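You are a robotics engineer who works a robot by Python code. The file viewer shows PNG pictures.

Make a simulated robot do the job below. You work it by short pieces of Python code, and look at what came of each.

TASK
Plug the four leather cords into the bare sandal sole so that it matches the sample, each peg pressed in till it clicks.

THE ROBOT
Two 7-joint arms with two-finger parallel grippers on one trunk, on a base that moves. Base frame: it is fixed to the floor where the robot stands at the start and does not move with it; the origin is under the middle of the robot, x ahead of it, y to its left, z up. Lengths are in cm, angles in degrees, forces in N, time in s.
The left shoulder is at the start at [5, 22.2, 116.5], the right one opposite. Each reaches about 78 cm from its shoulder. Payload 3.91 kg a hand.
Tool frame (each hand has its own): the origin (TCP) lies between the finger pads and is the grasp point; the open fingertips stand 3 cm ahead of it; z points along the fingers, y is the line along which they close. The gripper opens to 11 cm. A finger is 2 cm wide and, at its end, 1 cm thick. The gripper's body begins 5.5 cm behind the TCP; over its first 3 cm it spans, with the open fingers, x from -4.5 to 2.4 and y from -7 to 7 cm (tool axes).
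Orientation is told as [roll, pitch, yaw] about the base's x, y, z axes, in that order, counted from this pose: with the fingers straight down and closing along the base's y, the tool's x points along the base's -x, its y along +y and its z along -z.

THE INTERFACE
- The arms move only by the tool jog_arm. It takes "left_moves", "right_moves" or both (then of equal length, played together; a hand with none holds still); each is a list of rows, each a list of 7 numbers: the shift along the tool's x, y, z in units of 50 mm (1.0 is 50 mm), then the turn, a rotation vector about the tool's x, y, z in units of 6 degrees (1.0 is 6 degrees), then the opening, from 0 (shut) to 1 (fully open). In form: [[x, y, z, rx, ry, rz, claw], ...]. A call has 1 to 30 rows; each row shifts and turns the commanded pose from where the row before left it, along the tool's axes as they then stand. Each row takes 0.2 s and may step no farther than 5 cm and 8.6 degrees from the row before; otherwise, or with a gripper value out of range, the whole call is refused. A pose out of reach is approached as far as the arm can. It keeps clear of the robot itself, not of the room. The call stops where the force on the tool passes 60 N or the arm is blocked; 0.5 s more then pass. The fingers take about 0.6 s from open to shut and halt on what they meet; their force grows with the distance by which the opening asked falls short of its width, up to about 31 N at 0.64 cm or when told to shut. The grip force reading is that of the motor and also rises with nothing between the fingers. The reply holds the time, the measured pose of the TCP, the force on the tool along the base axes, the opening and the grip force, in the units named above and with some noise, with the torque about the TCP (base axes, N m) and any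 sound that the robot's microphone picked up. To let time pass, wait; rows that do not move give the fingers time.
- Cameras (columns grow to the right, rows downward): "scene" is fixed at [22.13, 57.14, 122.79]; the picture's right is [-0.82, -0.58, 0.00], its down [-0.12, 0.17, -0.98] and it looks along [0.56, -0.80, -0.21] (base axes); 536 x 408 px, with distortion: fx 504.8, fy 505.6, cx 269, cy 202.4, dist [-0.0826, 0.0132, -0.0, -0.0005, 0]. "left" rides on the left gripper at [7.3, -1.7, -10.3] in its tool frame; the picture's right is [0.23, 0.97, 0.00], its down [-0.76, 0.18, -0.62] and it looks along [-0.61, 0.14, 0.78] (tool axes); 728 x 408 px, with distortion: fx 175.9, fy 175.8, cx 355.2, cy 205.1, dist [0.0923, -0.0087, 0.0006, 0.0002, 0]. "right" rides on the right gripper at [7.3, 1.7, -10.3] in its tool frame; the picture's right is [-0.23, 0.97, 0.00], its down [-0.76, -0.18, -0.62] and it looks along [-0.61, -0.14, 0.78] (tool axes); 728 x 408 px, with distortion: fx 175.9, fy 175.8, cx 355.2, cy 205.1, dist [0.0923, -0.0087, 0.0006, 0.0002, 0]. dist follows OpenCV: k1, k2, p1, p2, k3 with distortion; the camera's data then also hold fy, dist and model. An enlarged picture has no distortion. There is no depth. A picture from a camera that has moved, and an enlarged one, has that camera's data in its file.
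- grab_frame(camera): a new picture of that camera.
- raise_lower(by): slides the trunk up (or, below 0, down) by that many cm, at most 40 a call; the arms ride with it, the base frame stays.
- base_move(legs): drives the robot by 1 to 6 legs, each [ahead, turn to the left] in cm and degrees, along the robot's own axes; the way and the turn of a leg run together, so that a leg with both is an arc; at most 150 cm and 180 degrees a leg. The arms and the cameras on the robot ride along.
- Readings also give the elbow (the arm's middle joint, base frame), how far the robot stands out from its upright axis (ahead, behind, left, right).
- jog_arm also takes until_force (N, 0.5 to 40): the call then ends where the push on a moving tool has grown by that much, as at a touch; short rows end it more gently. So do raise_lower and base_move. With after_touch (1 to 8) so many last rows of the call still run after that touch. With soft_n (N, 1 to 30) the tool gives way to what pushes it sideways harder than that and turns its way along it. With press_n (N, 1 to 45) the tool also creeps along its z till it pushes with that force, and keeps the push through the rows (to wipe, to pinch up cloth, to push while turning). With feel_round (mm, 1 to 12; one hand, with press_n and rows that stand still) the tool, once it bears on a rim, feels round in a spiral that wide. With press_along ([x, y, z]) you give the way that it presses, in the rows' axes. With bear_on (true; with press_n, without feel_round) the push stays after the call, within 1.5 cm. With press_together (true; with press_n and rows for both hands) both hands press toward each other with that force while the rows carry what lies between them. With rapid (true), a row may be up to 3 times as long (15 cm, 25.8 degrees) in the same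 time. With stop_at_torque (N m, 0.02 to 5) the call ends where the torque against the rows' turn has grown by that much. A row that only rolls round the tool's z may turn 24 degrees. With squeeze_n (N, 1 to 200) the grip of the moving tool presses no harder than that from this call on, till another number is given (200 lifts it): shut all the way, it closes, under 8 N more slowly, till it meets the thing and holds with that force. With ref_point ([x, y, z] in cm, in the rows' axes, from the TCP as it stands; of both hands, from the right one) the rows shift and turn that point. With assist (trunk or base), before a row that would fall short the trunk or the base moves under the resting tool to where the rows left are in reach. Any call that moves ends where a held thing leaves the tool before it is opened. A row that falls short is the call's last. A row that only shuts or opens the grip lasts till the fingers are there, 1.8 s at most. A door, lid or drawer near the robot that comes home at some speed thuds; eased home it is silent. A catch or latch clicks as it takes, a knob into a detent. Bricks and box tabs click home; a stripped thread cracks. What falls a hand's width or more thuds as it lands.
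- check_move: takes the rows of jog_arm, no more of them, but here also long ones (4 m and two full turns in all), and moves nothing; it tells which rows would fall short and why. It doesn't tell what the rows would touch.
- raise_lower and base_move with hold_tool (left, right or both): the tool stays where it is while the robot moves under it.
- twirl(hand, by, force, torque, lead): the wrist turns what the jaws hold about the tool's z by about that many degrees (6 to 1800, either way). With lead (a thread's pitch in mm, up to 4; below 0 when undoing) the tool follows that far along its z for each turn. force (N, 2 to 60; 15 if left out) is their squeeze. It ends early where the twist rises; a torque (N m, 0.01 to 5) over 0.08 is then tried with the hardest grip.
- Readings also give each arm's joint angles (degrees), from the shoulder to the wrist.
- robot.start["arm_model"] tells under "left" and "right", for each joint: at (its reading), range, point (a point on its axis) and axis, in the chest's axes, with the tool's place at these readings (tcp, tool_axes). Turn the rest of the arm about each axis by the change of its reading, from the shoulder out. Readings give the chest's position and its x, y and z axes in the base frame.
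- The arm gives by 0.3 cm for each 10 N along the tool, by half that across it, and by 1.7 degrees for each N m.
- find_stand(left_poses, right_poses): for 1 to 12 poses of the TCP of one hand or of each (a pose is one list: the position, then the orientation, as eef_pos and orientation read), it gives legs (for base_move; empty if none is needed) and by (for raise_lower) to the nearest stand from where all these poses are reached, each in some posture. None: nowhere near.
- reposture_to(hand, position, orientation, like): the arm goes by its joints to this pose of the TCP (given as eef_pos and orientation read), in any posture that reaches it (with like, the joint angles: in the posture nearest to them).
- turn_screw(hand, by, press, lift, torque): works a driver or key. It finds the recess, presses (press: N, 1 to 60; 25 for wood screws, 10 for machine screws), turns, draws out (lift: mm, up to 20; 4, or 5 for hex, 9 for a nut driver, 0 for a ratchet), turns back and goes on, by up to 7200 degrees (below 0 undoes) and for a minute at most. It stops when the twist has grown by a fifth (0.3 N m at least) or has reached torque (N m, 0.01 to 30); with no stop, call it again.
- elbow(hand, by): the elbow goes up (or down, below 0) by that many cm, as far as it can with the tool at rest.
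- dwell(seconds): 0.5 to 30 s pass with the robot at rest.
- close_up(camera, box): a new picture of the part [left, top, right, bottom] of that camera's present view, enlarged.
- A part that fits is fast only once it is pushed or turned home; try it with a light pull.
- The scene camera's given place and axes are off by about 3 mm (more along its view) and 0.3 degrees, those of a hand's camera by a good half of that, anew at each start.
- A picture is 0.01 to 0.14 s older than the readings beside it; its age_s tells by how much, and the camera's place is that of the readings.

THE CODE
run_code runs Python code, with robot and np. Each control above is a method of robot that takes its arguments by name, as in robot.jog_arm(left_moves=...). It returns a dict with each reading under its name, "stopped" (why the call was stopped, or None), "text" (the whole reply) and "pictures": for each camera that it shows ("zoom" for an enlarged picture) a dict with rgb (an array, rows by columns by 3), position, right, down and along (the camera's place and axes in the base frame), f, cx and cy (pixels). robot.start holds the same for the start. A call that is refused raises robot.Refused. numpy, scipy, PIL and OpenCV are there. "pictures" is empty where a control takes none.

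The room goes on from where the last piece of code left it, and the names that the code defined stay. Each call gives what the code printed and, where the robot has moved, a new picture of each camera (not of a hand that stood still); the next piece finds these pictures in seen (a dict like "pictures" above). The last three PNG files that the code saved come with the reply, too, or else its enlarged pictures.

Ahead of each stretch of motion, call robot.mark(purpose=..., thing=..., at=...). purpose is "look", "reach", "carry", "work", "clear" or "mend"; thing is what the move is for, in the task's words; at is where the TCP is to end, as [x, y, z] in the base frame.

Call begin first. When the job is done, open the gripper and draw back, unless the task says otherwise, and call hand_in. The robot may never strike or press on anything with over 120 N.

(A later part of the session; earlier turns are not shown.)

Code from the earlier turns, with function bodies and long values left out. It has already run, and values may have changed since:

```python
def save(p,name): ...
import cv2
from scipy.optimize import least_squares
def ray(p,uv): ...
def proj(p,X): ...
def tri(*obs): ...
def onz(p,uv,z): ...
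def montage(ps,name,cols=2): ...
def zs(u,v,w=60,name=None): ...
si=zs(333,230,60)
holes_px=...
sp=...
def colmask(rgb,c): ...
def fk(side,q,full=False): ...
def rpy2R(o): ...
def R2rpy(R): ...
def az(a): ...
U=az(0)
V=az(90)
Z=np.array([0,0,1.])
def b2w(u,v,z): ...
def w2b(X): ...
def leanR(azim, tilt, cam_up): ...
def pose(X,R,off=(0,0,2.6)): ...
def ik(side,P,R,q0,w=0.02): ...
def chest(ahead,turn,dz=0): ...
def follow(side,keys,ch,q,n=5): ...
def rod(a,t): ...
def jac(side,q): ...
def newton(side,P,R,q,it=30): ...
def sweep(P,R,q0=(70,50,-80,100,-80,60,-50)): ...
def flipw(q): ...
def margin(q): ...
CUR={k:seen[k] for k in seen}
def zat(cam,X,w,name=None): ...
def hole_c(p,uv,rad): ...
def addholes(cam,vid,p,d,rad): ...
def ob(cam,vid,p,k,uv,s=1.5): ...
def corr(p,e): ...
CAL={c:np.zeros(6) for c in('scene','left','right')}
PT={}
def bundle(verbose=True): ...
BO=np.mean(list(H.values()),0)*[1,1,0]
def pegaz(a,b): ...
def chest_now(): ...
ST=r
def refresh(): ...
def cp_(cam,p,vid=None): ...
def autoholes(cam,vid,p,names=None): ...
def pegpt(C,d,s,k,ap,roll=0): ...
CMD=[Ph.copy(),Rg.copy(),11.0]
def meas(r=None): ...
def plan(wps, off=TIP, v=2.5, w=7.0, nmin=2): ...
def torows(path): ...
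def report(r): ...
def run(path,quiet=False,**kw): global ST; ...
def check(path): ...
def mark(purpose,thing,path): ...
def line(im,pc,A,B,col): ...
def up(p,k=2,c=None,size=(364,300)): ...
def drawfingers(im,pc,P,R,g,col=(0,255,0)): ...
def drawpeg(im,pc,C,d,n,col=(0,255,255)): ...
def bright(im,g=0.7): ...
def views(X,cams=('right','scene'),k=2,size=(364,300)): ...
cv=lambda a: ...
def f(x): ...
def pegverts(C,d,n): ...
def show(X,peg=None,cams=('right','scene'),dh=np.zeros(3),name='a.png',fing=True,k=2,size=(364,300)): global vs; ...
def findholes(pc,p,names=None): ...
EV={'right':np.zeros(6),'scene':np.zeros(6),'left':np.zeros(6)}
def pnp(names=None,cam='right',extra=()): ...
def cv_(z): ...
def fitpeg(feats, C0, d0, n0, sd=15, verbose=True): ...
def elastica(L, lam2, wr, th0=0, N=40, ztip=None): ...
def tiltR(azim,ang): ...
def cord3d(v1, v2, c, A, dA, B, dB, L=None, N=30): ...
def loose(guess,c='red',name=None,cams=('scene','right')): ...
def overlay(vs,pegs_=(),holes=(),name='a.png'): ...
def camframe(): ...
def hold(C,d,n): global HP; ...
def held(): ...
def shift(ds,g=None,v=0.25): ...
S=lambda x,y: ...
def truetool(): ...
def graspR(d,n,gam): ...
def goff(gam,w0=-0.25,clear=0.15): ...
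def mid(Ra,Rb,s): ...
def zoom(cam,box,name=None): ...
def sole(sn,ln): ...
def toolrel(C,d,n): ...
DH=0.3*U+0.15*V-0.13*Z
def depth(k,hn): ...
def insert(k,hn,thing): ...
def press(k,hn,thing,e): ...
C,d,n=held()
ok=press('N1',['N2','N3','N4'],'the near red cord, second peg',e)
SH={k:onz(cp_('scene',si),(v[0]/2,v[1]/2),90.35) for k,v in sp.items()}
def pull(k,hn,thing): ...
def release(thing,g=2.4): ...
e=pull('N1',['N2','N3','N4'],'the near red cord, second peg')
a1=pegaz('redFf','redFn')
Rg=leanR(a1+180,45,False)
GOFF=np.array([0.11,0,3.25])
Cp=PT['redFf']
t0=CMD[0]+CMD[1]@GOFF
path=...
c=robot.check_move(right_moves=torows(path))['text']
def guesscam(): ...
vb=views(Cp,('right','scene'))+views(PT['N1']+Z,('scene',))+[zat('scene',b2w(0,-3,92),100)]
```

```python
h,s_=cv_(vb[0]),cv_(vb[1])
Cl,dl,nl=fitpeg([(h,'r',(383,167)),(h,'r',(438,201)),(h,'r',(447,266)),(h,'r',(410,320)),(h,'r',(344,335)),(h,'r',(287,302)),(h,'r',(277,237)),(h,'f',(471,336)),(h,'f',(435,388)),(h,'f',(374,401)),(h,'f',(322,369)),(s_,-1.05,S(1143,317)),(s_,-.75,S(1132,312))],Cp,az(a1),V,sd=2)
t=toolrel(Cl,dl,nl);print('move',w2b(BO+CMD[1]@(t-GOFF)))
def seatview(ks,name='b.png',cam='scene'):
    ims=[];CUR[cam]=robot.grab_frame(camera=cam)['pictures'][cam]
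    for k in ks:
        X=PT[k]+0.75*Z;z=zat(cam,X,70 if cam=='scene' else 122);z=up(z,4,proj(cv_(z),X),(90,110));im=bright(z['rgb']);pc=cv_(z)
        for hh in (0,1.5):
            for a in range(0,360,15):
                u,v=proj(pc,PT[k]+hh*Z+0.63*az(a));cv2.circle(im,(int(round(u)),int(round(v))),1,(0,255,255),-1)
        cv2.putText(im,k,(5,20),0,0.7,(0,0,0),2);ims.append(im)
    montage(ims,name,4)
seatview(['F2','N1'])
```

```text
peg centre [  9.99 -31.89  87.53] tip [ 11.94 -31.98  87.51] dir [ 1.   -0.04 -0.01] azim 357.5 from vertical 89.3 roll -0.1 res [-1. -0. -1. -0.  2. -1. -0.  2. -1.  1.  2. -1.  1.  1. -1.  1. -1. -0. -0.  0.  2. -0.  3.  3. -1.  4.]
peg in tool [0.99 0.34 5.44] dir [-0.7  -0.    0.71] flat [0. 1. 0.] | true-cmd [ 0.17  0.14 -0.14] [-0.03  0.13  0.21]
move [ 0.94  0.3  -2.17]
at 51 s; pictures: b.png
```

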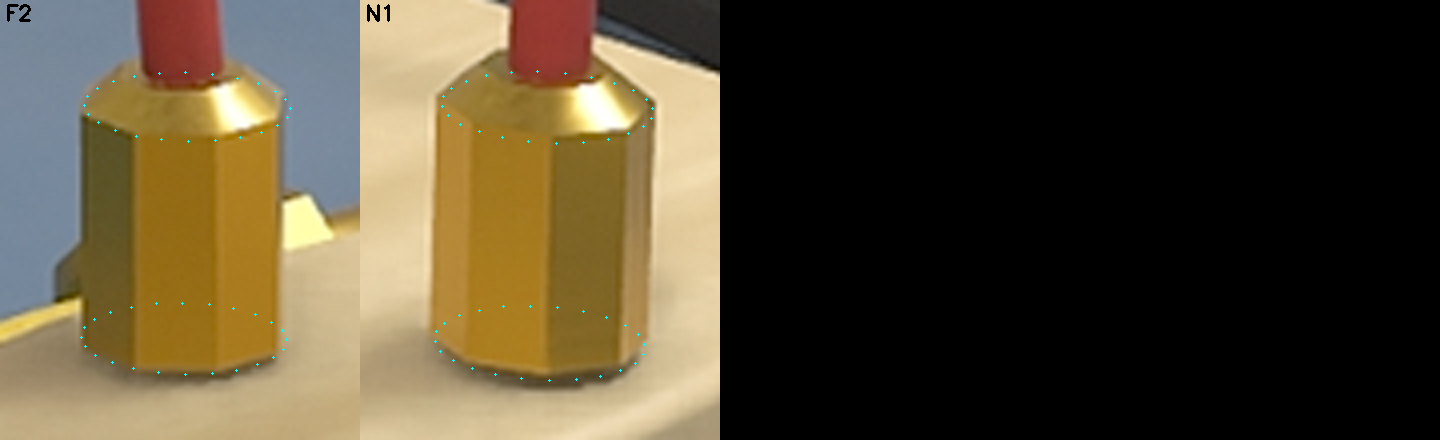

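```python
GOFF=np.array([0.14,0,3.26])
def pickdown(t,thing):
    e=CMD[1]@(t-GOFF)
    path=plan([(CMD[0]+e+0.7*Z,CMD[1],2.3),(CMD[0]+e,CMD[1],2.3)],off=np.zeros(3),v=0.4)
    mark('reach',thing,path);return run(path,until_force=4.0)
r=pickdown(t,'the other red cord, far peg')
guesscam();vb=views(Cl,('right','scene'))
P,R=truetool();overlay(vb,[(P+R@GOFF,R@np.array([-.707,0,.707]),R[:,1])])
```

```text
t: 53.2 | right_ft_force: [-0.9, 0.6, 0.8] | right_moment: [0.01, -0.07, 0.0] | right_gripper_width: 2.35 | right_grasp_force: 0.0 | right_joint angles: [92.3, 99.1, -130.1, 95.6, 24.9, -20.0, 76.9] | right joints allow a turn about the tool's z of: [110.0, -360.0]
tip(bench) [  9.69 -32.11  87.97] off cmd [-0.07 -0.07  0.03] [-0.04  0.11  0.14] chest z 122.72 stopped None
at 53 s; pictures: scene, right, a.png
```

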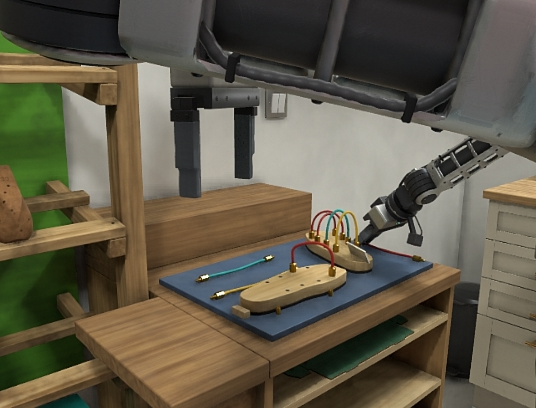

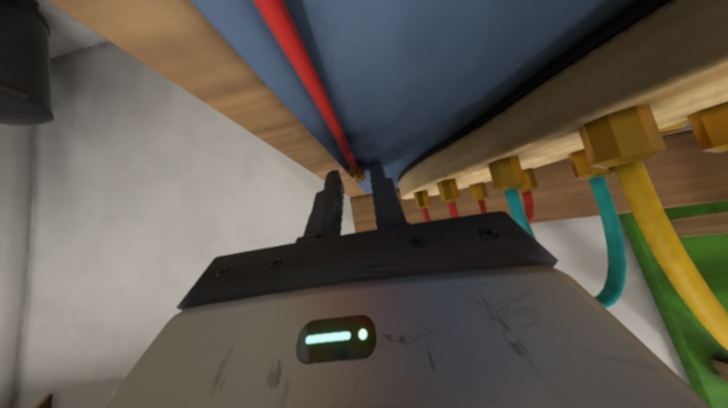

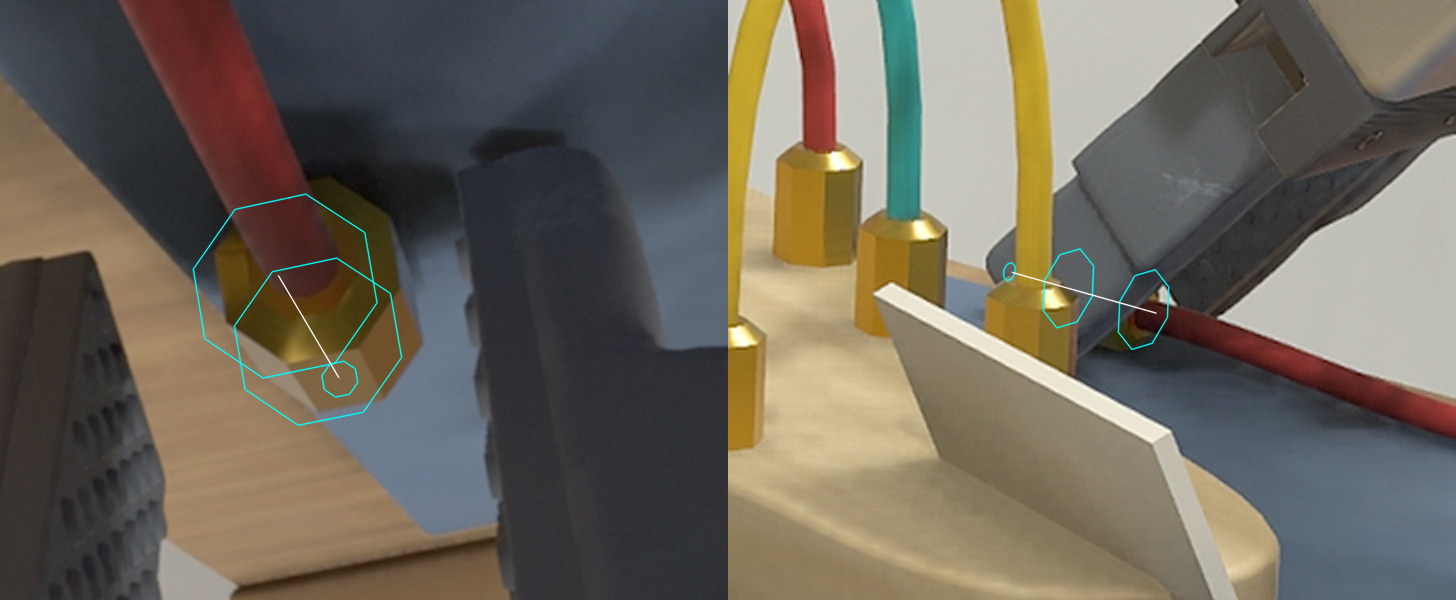

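```python
p1=CMD[0]+0.15*V-0.08*Z
path=[(p1,CMD[1],2.3),(p1,CMD[1],1.6),(p1,CMD[1],0)];mark('reach','the other red cord, far peg',path);r=run(path)
guesscam();vb=views(Cl,('right','scene'))
P,R=truetool();overlay(vb,[(P+R@GOFF,R@np.array([-.707,0,.707]),R[:,1])])
t0=CMD[0]+CMD[1]@GOFF;DH=0.2*U+0.2*V-0.15*Z
Rt=leanR(-30,45,True)
wp=[(t0+2.5*Z-0.5*U,leanR(a1,-40,True),0),(b2w(6.5,-31.8,94),leanR(a1,-12,True),0),(b2w(1.5,-30,98.5),leanR(a1,20,True),0),(b2w(-0.3,-19,100),leanR(-8,25,True),0),(b2w(0.3,-7.5,100),leanR(-25,26,True),0),(b2w(1.5,-4.9,99.3),leanR(-30,28,True),0)]
wp2=[(PT['F1']-DH+6*Z,leanR(-30,38,True),0),(PT['F1']-DH+2.5*Z,Rt,0)]
check(plan(wp+wp2+[(PT['F1']-DH+0.3*Z,Rt,0)],off=GOFF,v=1.8,w=6))
```

```text
t: 54.2 | right_ft_force: [-0.6, -0.7, 0.2] | right_mean force: [0.08, -0.51, 0.36] | right_moment: [-0.03, 0.01, -0.01] | right_gripper_width: 1.09 | right_grasp_force: 30.9 | right_joint angles: [87.6, 98.4, -126.3, 95.9, 22.9, -20.0, 79.9] | right joints allow a turn about the tool's z of: [110.0, -360.0]
tip(bench) [  9.7  -31.82  87.9 ] off cmd [-0.03  0.06  0.04] [-0.04  0.11  0.14] chest z 122.73 stopped None
every row is in reach
at 54 s; pictures: scene, right, a.png
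```

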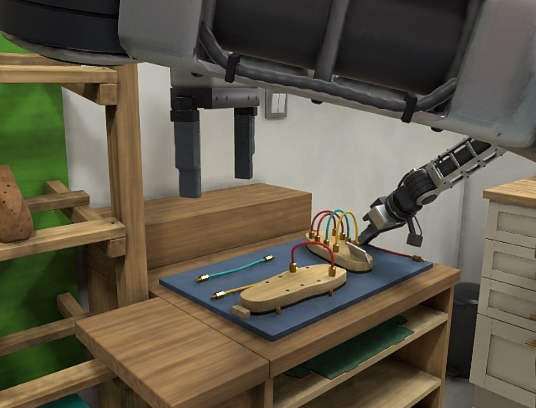

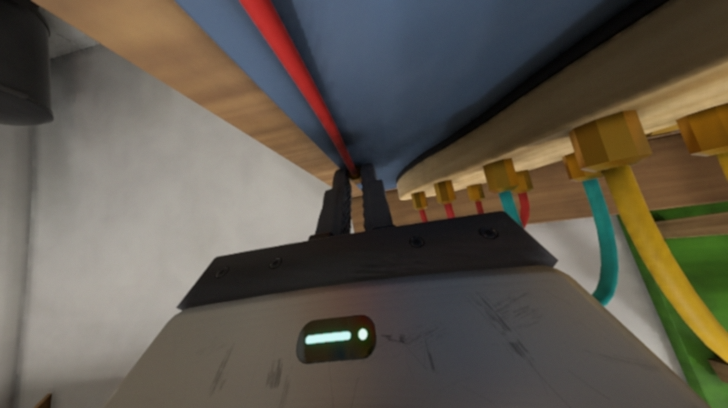

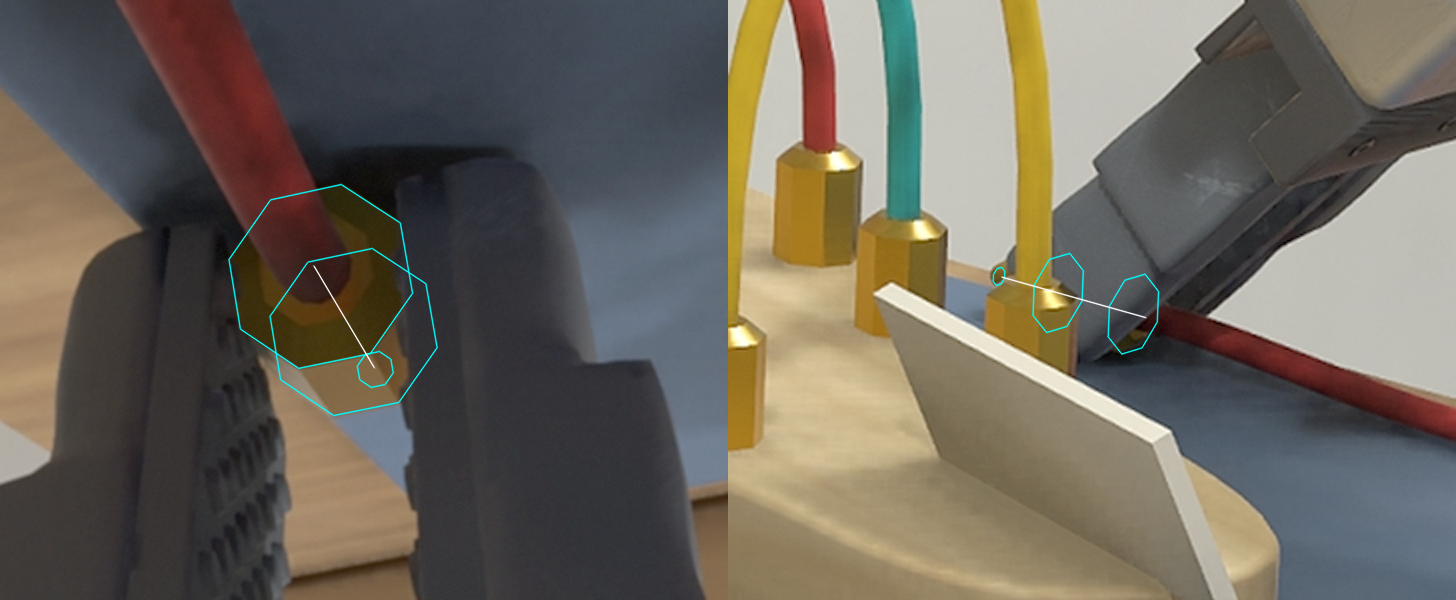

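```python
path=plan(wp[:4]+[(b2w(0,-12,100),leanR(-18,26,True),0)],off=GOFF,v=1.8,w=6)
mark('carry','the other red cord, first peg',path);r=run(path)
lv=loose(b2w(-3,-8,95),name='b.png')
pnp(['F1','F3','N2','N3']);
```

```text
t: 59.2 | right_ft_force: [0.2, 0.2, -0.9] | right_moment: [-0.04, -0.01, 0.02] | right_gripper_width: 1.09 | right_grasp_force: 31.3 | right_joint angles: [83.5, 71.1, -86.6, 82.7, 109.3, -102.0, 55.1] | right joints allow a turn about the tool's z of: [120.0, -230.0]
tip(bench) [  0.27 -11.97 100.25] off cmd [0.05 0.1  0.08] [ 0.14 -0.31  0.17] chest z 122.71 stopped None
pnp right shift(bench) [0.31 0.06 0.08] rot [-0.15  0.09  0.08] [('F1', [0.5, 0.1]), ('F3', [-0.0, 0.6]), ('N2', [-0.1, -0.3]), ('N3', [-0.2, -0.2])]
at 61 s; pictures: scene, right, b.png
```

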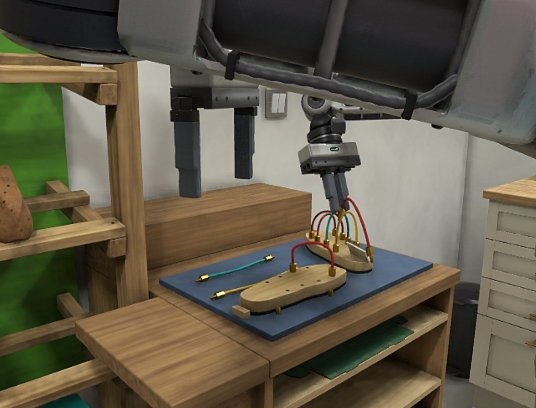

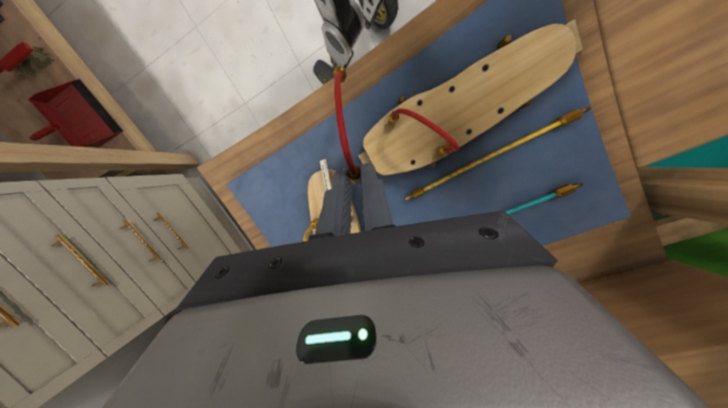

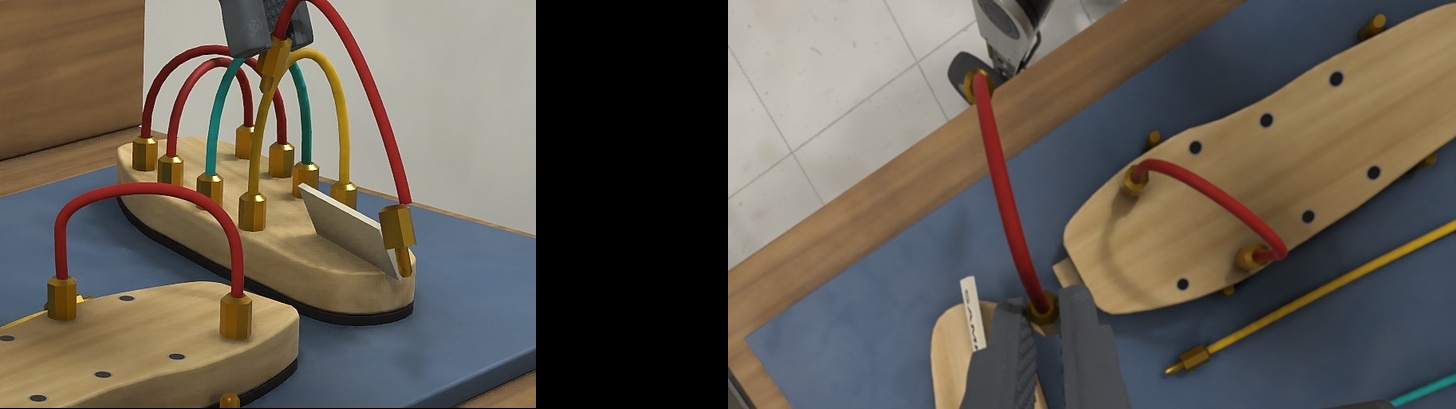

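```python
X=tri((cv_(lv[0]),(398,227)),(cv_(lv[1]),(977-728,87)));print(w2b(X[0]),X[1])
path=plan(wp[4:]+wp2,off=GOFF,v=1.2,w=4)
mark('carry','the other red cord, first peg',path);r=run(path)
lv=loose(b2w(-2,-3,93),name='b.png',cams=('scene','right','left'))
sole(['F3','F4','N3','N4'],['F3','F4','N3','N4'])
pnp(['F3','F4','N3','N4'])
P,R=truetool();pg=(P+R@GOFF,R@np.array([-.707,0,.707]),R[:,1])
vb=views(PT['F1']+1.3*Z,('right','scene','left'));overlay(vb,[pg],['F1'])
```

```text
[ -8.63 -10.07  94.8 ] [0.72 0.72]
t: 64.0 | right_ft_force: [-0.5, -0.3, 0.5] | right_moment: [-0.01, -0.02, -0.02] | right_gripper_width: 1.09 | right_grasp_force: 30.6 | right_joint angles: [72.2, 50.2, -89.1, 46.7, 124.5, -102.7, 49.2] | right joints allow a turn about the tool's z of: [130.0, -220.0]
tip(bench) [ 3.01 -5.94 92.15] off cmd [-0.06  0.01 -0.11] [-0.08 -0.2  -0.07] chest z 122.42 stopped None
sole moved [ 0.18 -0.13 -0.15] [('sF3', [-0.3, 0.1]), ('sF4', [-0.3, -0.3]), ('sN3', [0.3, 0.2]), ('sN4', [-0.4, -0.2]), ('lF3', [0.2, 0.0]), ('lF4', [-0.1, -0.2]), ('lN3', [-0.1, -0.3]), ('lN4', [0.1, -0.0])]
pnp right shift(bench) [0. 0. 0.] rot [0. 0. 0.] []
at 64 s; pictures: scene, right, b.png, a.png
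```

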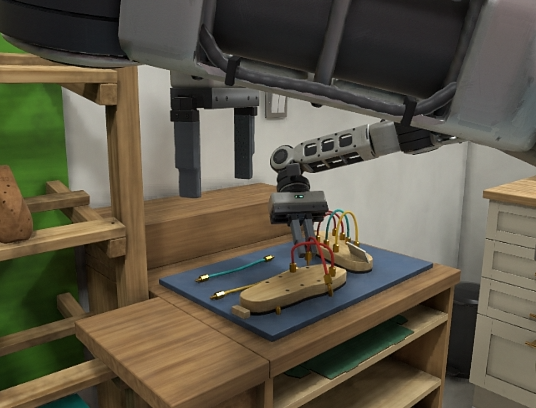

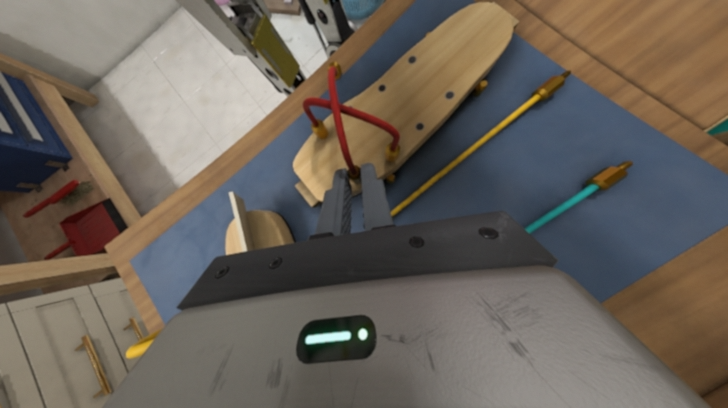

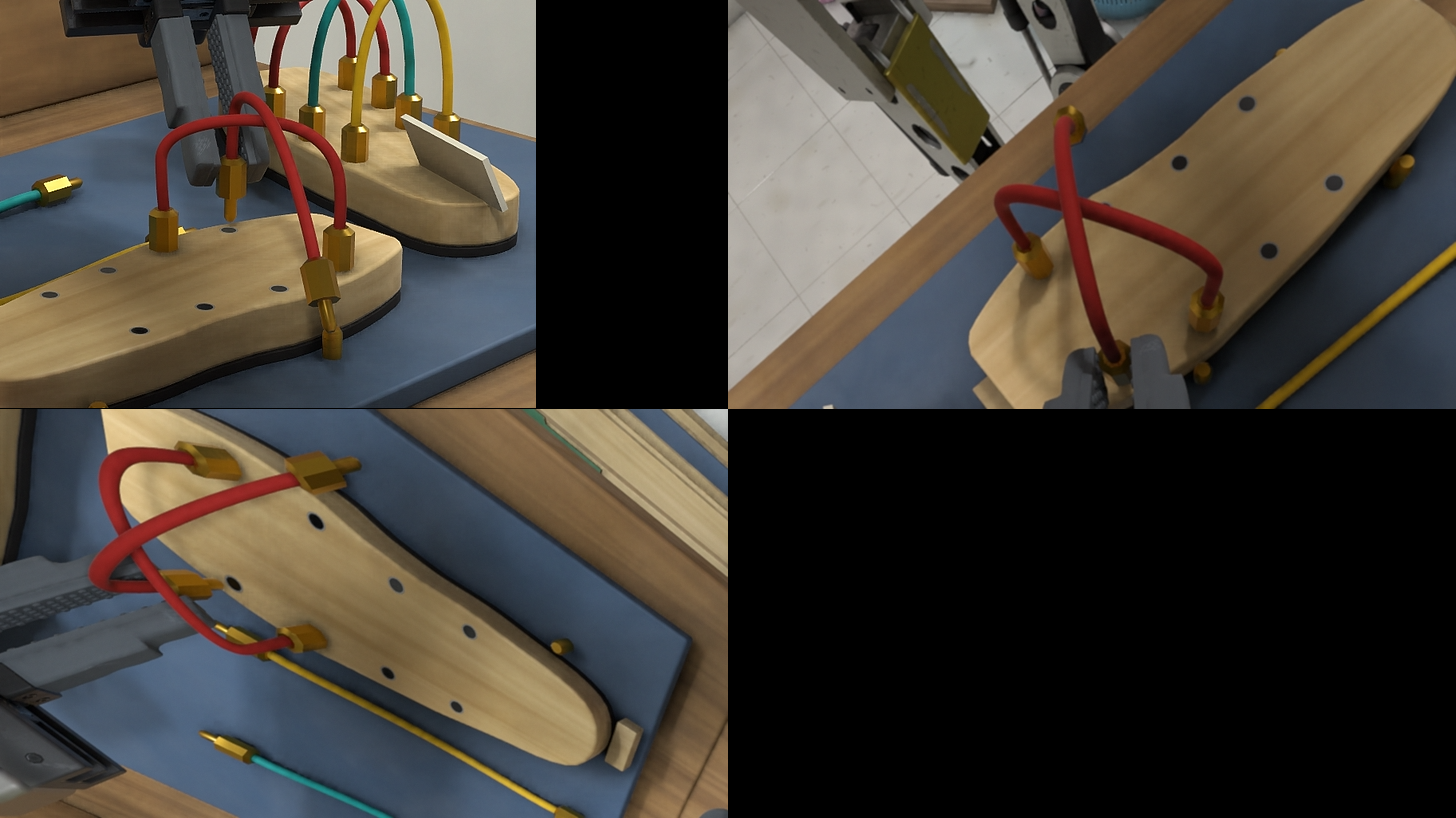

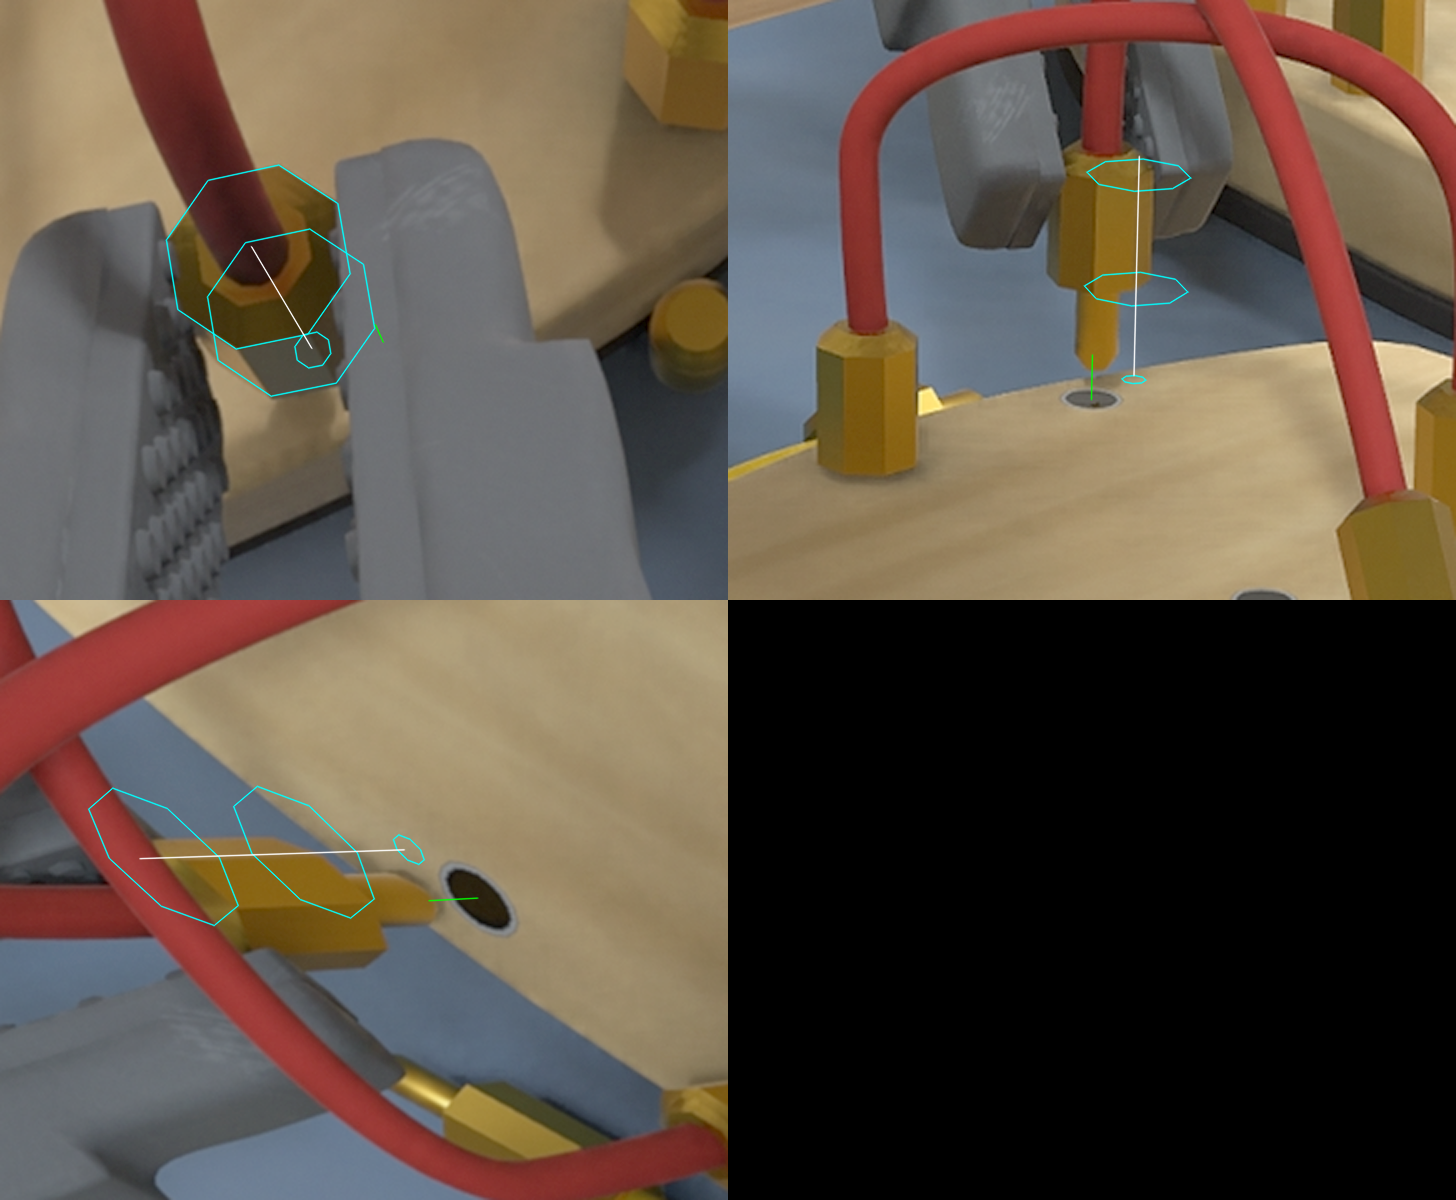

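```python
def findholes(pc,p,names=None):
    Hh,W=p['rgb'].shape[:2];out=[];g=p['rgb'].astype(float)
    for k in (names or holes_px):
        if (PT[k]-pc['position'])@pc['along']<=0: continue
        uv=proj(pc,PT[k]);ring=np.array([proj(pc,PT[k]+0.285*az(a)) for a in range(0,360,15)]);area=cv2.contourArea(ring.astype(np.float32))
        rad=np.abs(ring-uv).max()*1.75+4
        if not(rad*.7<uv[0]<W-rad*.7 and rad*.7<uv[1]<Hh-rad*.7):continue
        c=None
        for kk in (1.4,2.0,2.6):
            c=hole_c(p,uv,rad*kk)
            if c is not None: c=hole_c(p,c,rad*0.85)
            if c is not None: break
        if c is None: continue
        r_=int(rad*.85);u,v=int(c[0]),int(c[1]);s=g[max(0,v-r_):v+r_+1,max(0,u-r_):u+r_+1,0];a=(s<(np.median(s)+np.percentile(s,1))/2).sum()
        if 0.75<a/area<1.35: out.append((p,k,c))
    return out
def pnp(names=None,cam='right',quiet=False):
    guesscam();e0=EV[cam].copy();obs=[]
    for k in (names or holes_px):
        z=zat(cam,PT[k],150);obs+=findholes(cv_(z),z,[k])
    def f(e): return np.concatenate([(proj(corr(p,CAL[cam]+e),PT[k])-c)/1.0 for p,k,c in obs]+[(e-e0)/[.2,.2,.2,.25,.25,.25]])
    s=least_squares(f,e0,loss='soft_l1',f_scale=2);EV[cam]=s.x;p=CUR[cam]
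    C=np.column_stack([p['right'],p['down'],p['along']])
    print('pnp shift',w2b(BO+C@s.x[:3]),'rot',s.x[3:],[(o[1],r.round(1).tolist()) for o,r in zip(obs,s.fun[:-6].reshape(-1,2))])
    return len(obs)
hn=['F3','F4','N3','N4'];pnp(hn)
h,s_,l_=cv_(vb[0]),cv_(vb[1]),cv_(vb[2])
P,R=truetool();print(w2b(P+R@GOFF))
Ch,dh_,nh=fitpeg([(h,'r',(279,165)),(h,'r',(236,348)),(h,'r',(178,309)),(h,'r',(307,334)),(h,'f',(271,396)),(h,'f',(337,383)),(s_,1.95,S(1097,368)),(s_,'a',S(1098,305)),(s_,'f',S(1092,292)),(s_,'f',S(1130,291)),(s_,'f',S(1057,285)),(s_,'r',S(1096,179)),(s_,'r',S(1132,178)),(l_,1.95,(432,903-600))],P+R@GOFF,-Z,R[:,1])
toolrel(Ch,dh_,nh);hold(Ch,dh_,nh);e=PT['F1']-(Ch+1.95*dh_);print('hole-tip',w2b(BO+e))
overlay(vb,[(Ch,dh_,nh)],['F1'])
```

```text
pnp shift [0.51 0.12 0.14] rot [0.06 0.05 0.1 ] [('F3', [0.3, 0.4]), ('F4', [-0.1, 0.2]), ('N3', [-0.2, -0.2]), ('N4', [0.0, -0.3])]
[ 3.23 -5.92 91.85]
peg centre [ 3.22 -5.9  91.77] tip [ 3.24 -5.88 89.82] dir [ 0.01  0.01 -1.  ] azim 49.5 from vertical 0.8 roll -9.6 res [ 1.  1. -1.  0. -0. -0. -0.  0.  2. -1.  0. -1. -3. -0. -2.  0. -0.  2. -0.  1. -0.  1. -0.  0.  2. -1. -7. -4.]
peg in tool [0.1  0.   3.33] dir [-0.71  0.01  0.71] flat [ 0.    1.   -0.02] | true-cmd [ 0.42 -0.12 -0.34] [-0.04 -0.22 -0.2 ]
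hole-tip [-0.23  0.3  -0.29]
at 64 s; pictures: a.png
```

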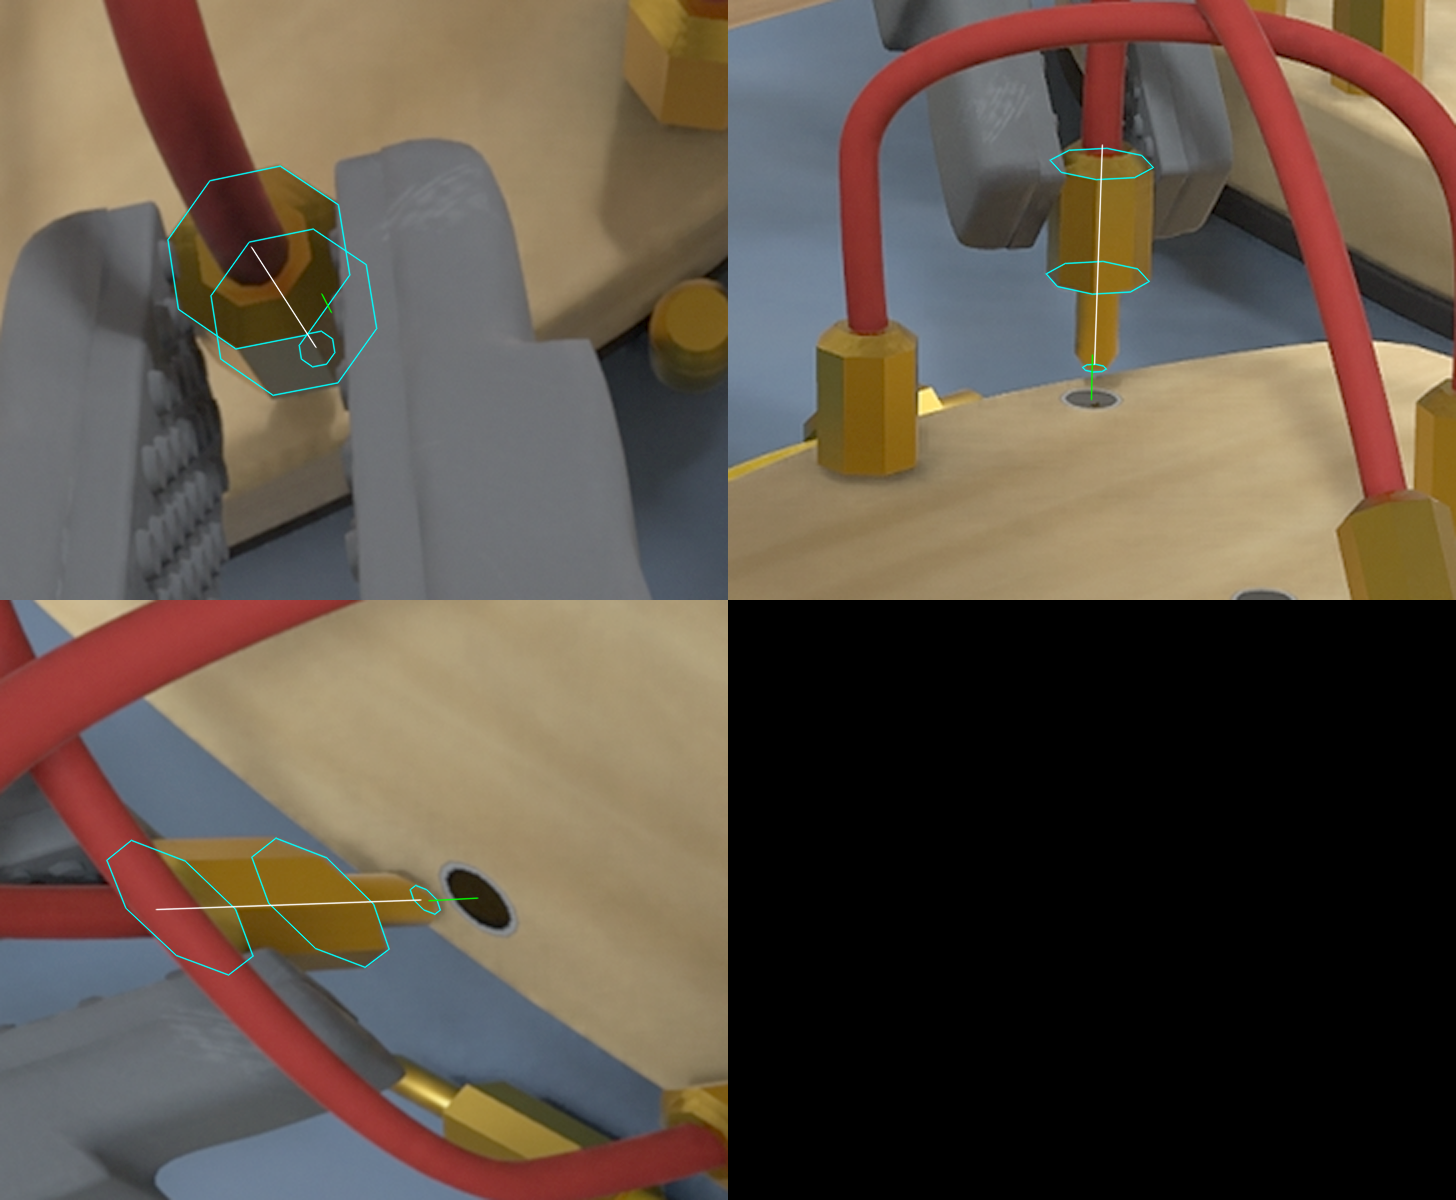

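```python
def insert(k,hn,thing):
    C,d,n=held();tip=C+1.95*d;e=PT[k]-tip;assert np.linalg.norm(e[:2])<1.0
    ax=np.cross(d,-Z);Rc=rod(ax,1) if np.linalg.norm(ax)>0.025 else np.eye(3)
    if np.linalg.norm(e[:2])>0.12 or np.linalg.norm(ax)>0.025:
        P,R=truetool();off=R.T@(tip-P)
        path=plan([(CMD[0]+CMD[1]@off+e+0.22*Z,Rc@CMD[1],0)],off=off,v=0.3,w=2)
        mark('carry',thing,path);run(path,quiet=True);e=depth(k,hn)
    if np.linalg.norm(e[:2])>0.25: print('not centred');return False
    return press(k,hn,thing,e)
def depth(k,hn):
    assert pnp(hn)>=1
    C,d,n=held();e=PT[k]-(C+1.95*d);print('hole-tip',w2b(BO+e));return e
ok=insert('F1',hn,'the other red cord, first peg');print(ok)
lv=loose(b2w(-2,-3,93),name='a.png',cams=('scene','right','left'));seatview(['F1'])
```

```text
pnp shift [ 0.43  0.04 -0.  ] rot [ 0.02 -0.02  0.09] [('F3', [0.3, 0.3]), ('F4', [-0.2, 0.2]), ('N3', [-0.1, -0.2]), ('N4', [0.1, -0.3])]
hole-tip [-0.06 -0.03 -0.39]
t: 68.4 | right_ft_force: [1.0, -0.5, 9.3] | right_moment: [0.13, 0.14, -0.03] | right_gripper_width: 1.09 | right_grasp_force: 31.0 | right_joint angles: [70.2, 48.8, -88.5, 44.7, 124.3, -101.8, 47.6] | right joints allow a turn about the tool's z of: [130.0, -220.0] | heard: snap
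tip(bench) [ 2.77 -5.63 90.71] off cmd [-0.    0.01  0.59] [ 0.27 -0.23 -0.25] chest z 122.42 stopped None
pnp shift [ 0.5   0.04 -0.07] rot [-0.07 -0.03 -0.02] [('F3', [0.7, 0.2]), ('F4', [-0.3, 0.2]), ('N3', [-0.1, -0.2]), ('N4', [-0.2, -0.1])]
hole-tip [-0.02  0.01  1.2 ]
True
at 69 s; pictures: scene, right, a.png, b.png
```

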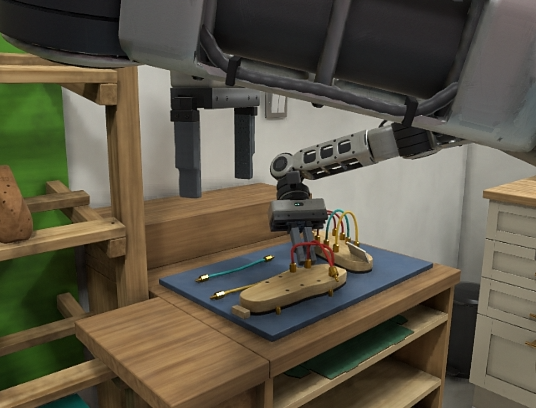

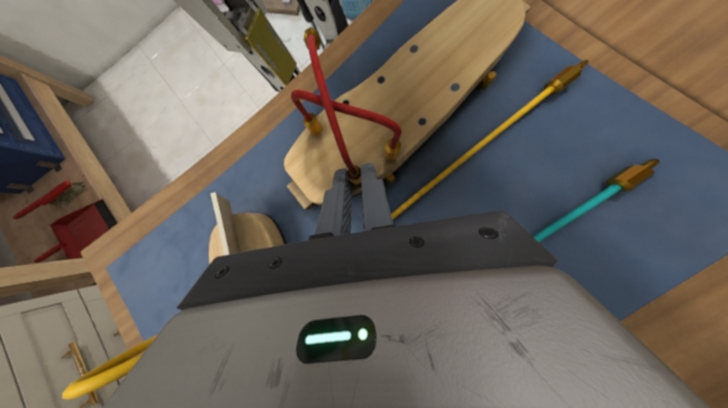

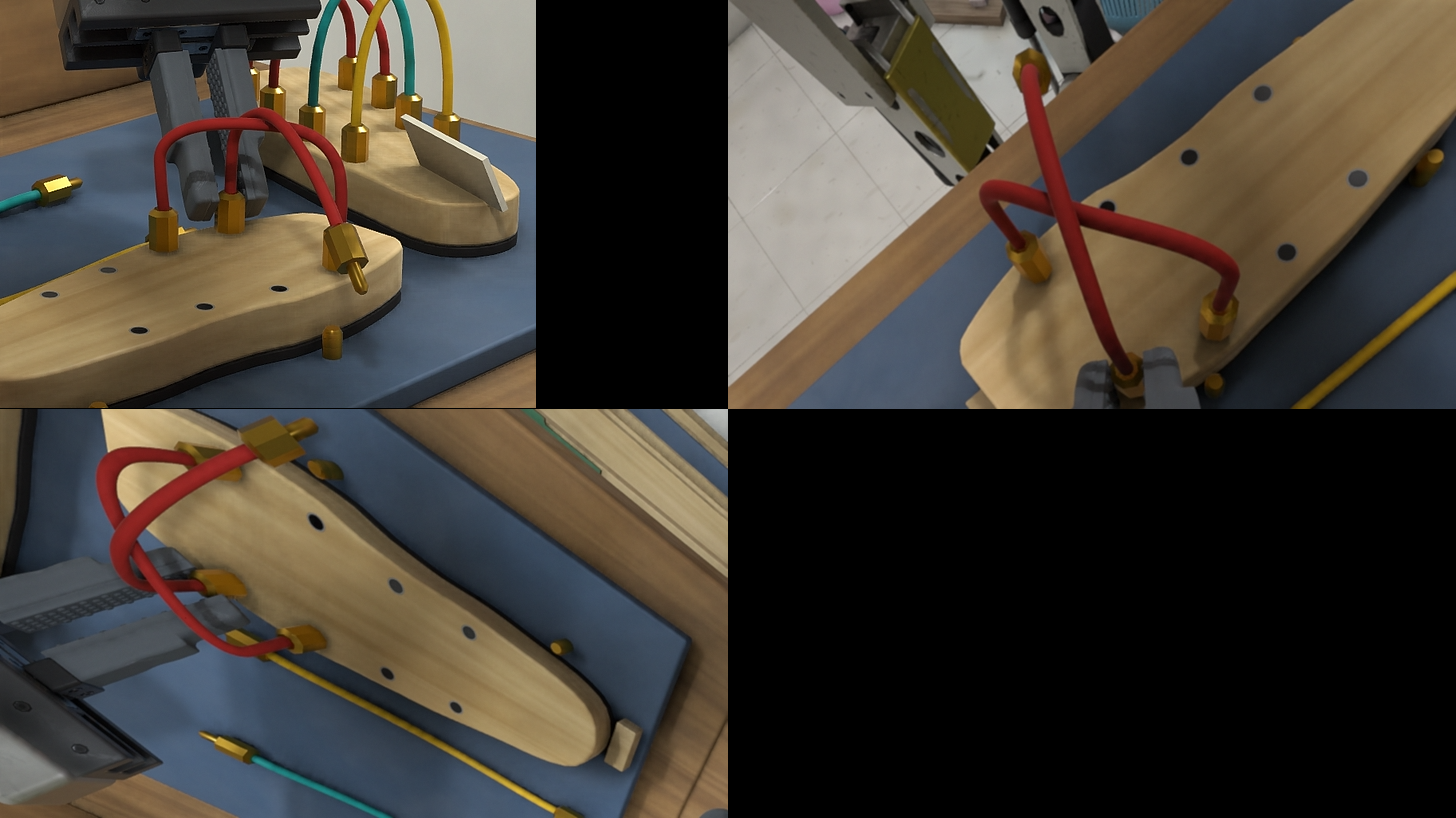

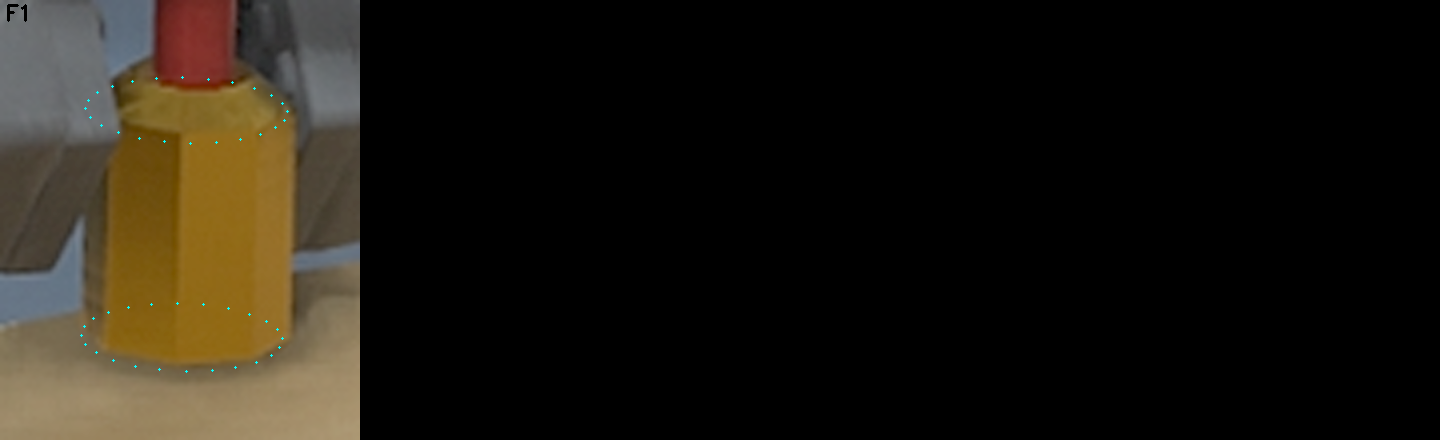

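```python
X=tri((cv_(lv[0]),(346,246)),(cv_(lv[1]),(1032-728,73)),(cv_(lv[2]),(272,441-409)));print(w2b(X[0]),X[1])
e=pull('F1',hn,'the other red cord, first peg');assert e[2]>1.0
release('the other red cord, first peg',2.2)
pnp(hn)
vb=views(X[0],('right','scene','left'));overlay(vb)
```

```text
[-6.82 -1.5  92.43] [0.04 0.02 0.04]
pull [0.36, 0.27, -2.28] None
pnp shift [ 0.46  0.12 -0.06] rot [-0.01 -0.01  0.03] [('F3', [0.5, 0.3]), ('F4', [-0.3, 0.2]), ('N3', [0.0, -0.2]), ('N4', [-0.1, -0.2])]
hole-tip [-0.03  0.01  1.2 ]
pnp shift [ 0.6  -0.09  0.04] rot [-0.03  0.02 -0.05] [('F3', [0.5, 0.4]), ('F4', [-0.1, 0.0]), ('N3', [-0.1, -0.0]), ('N4', [-0.2, -0.3])]
at 71 s; pictures: scene, right, a.png
```

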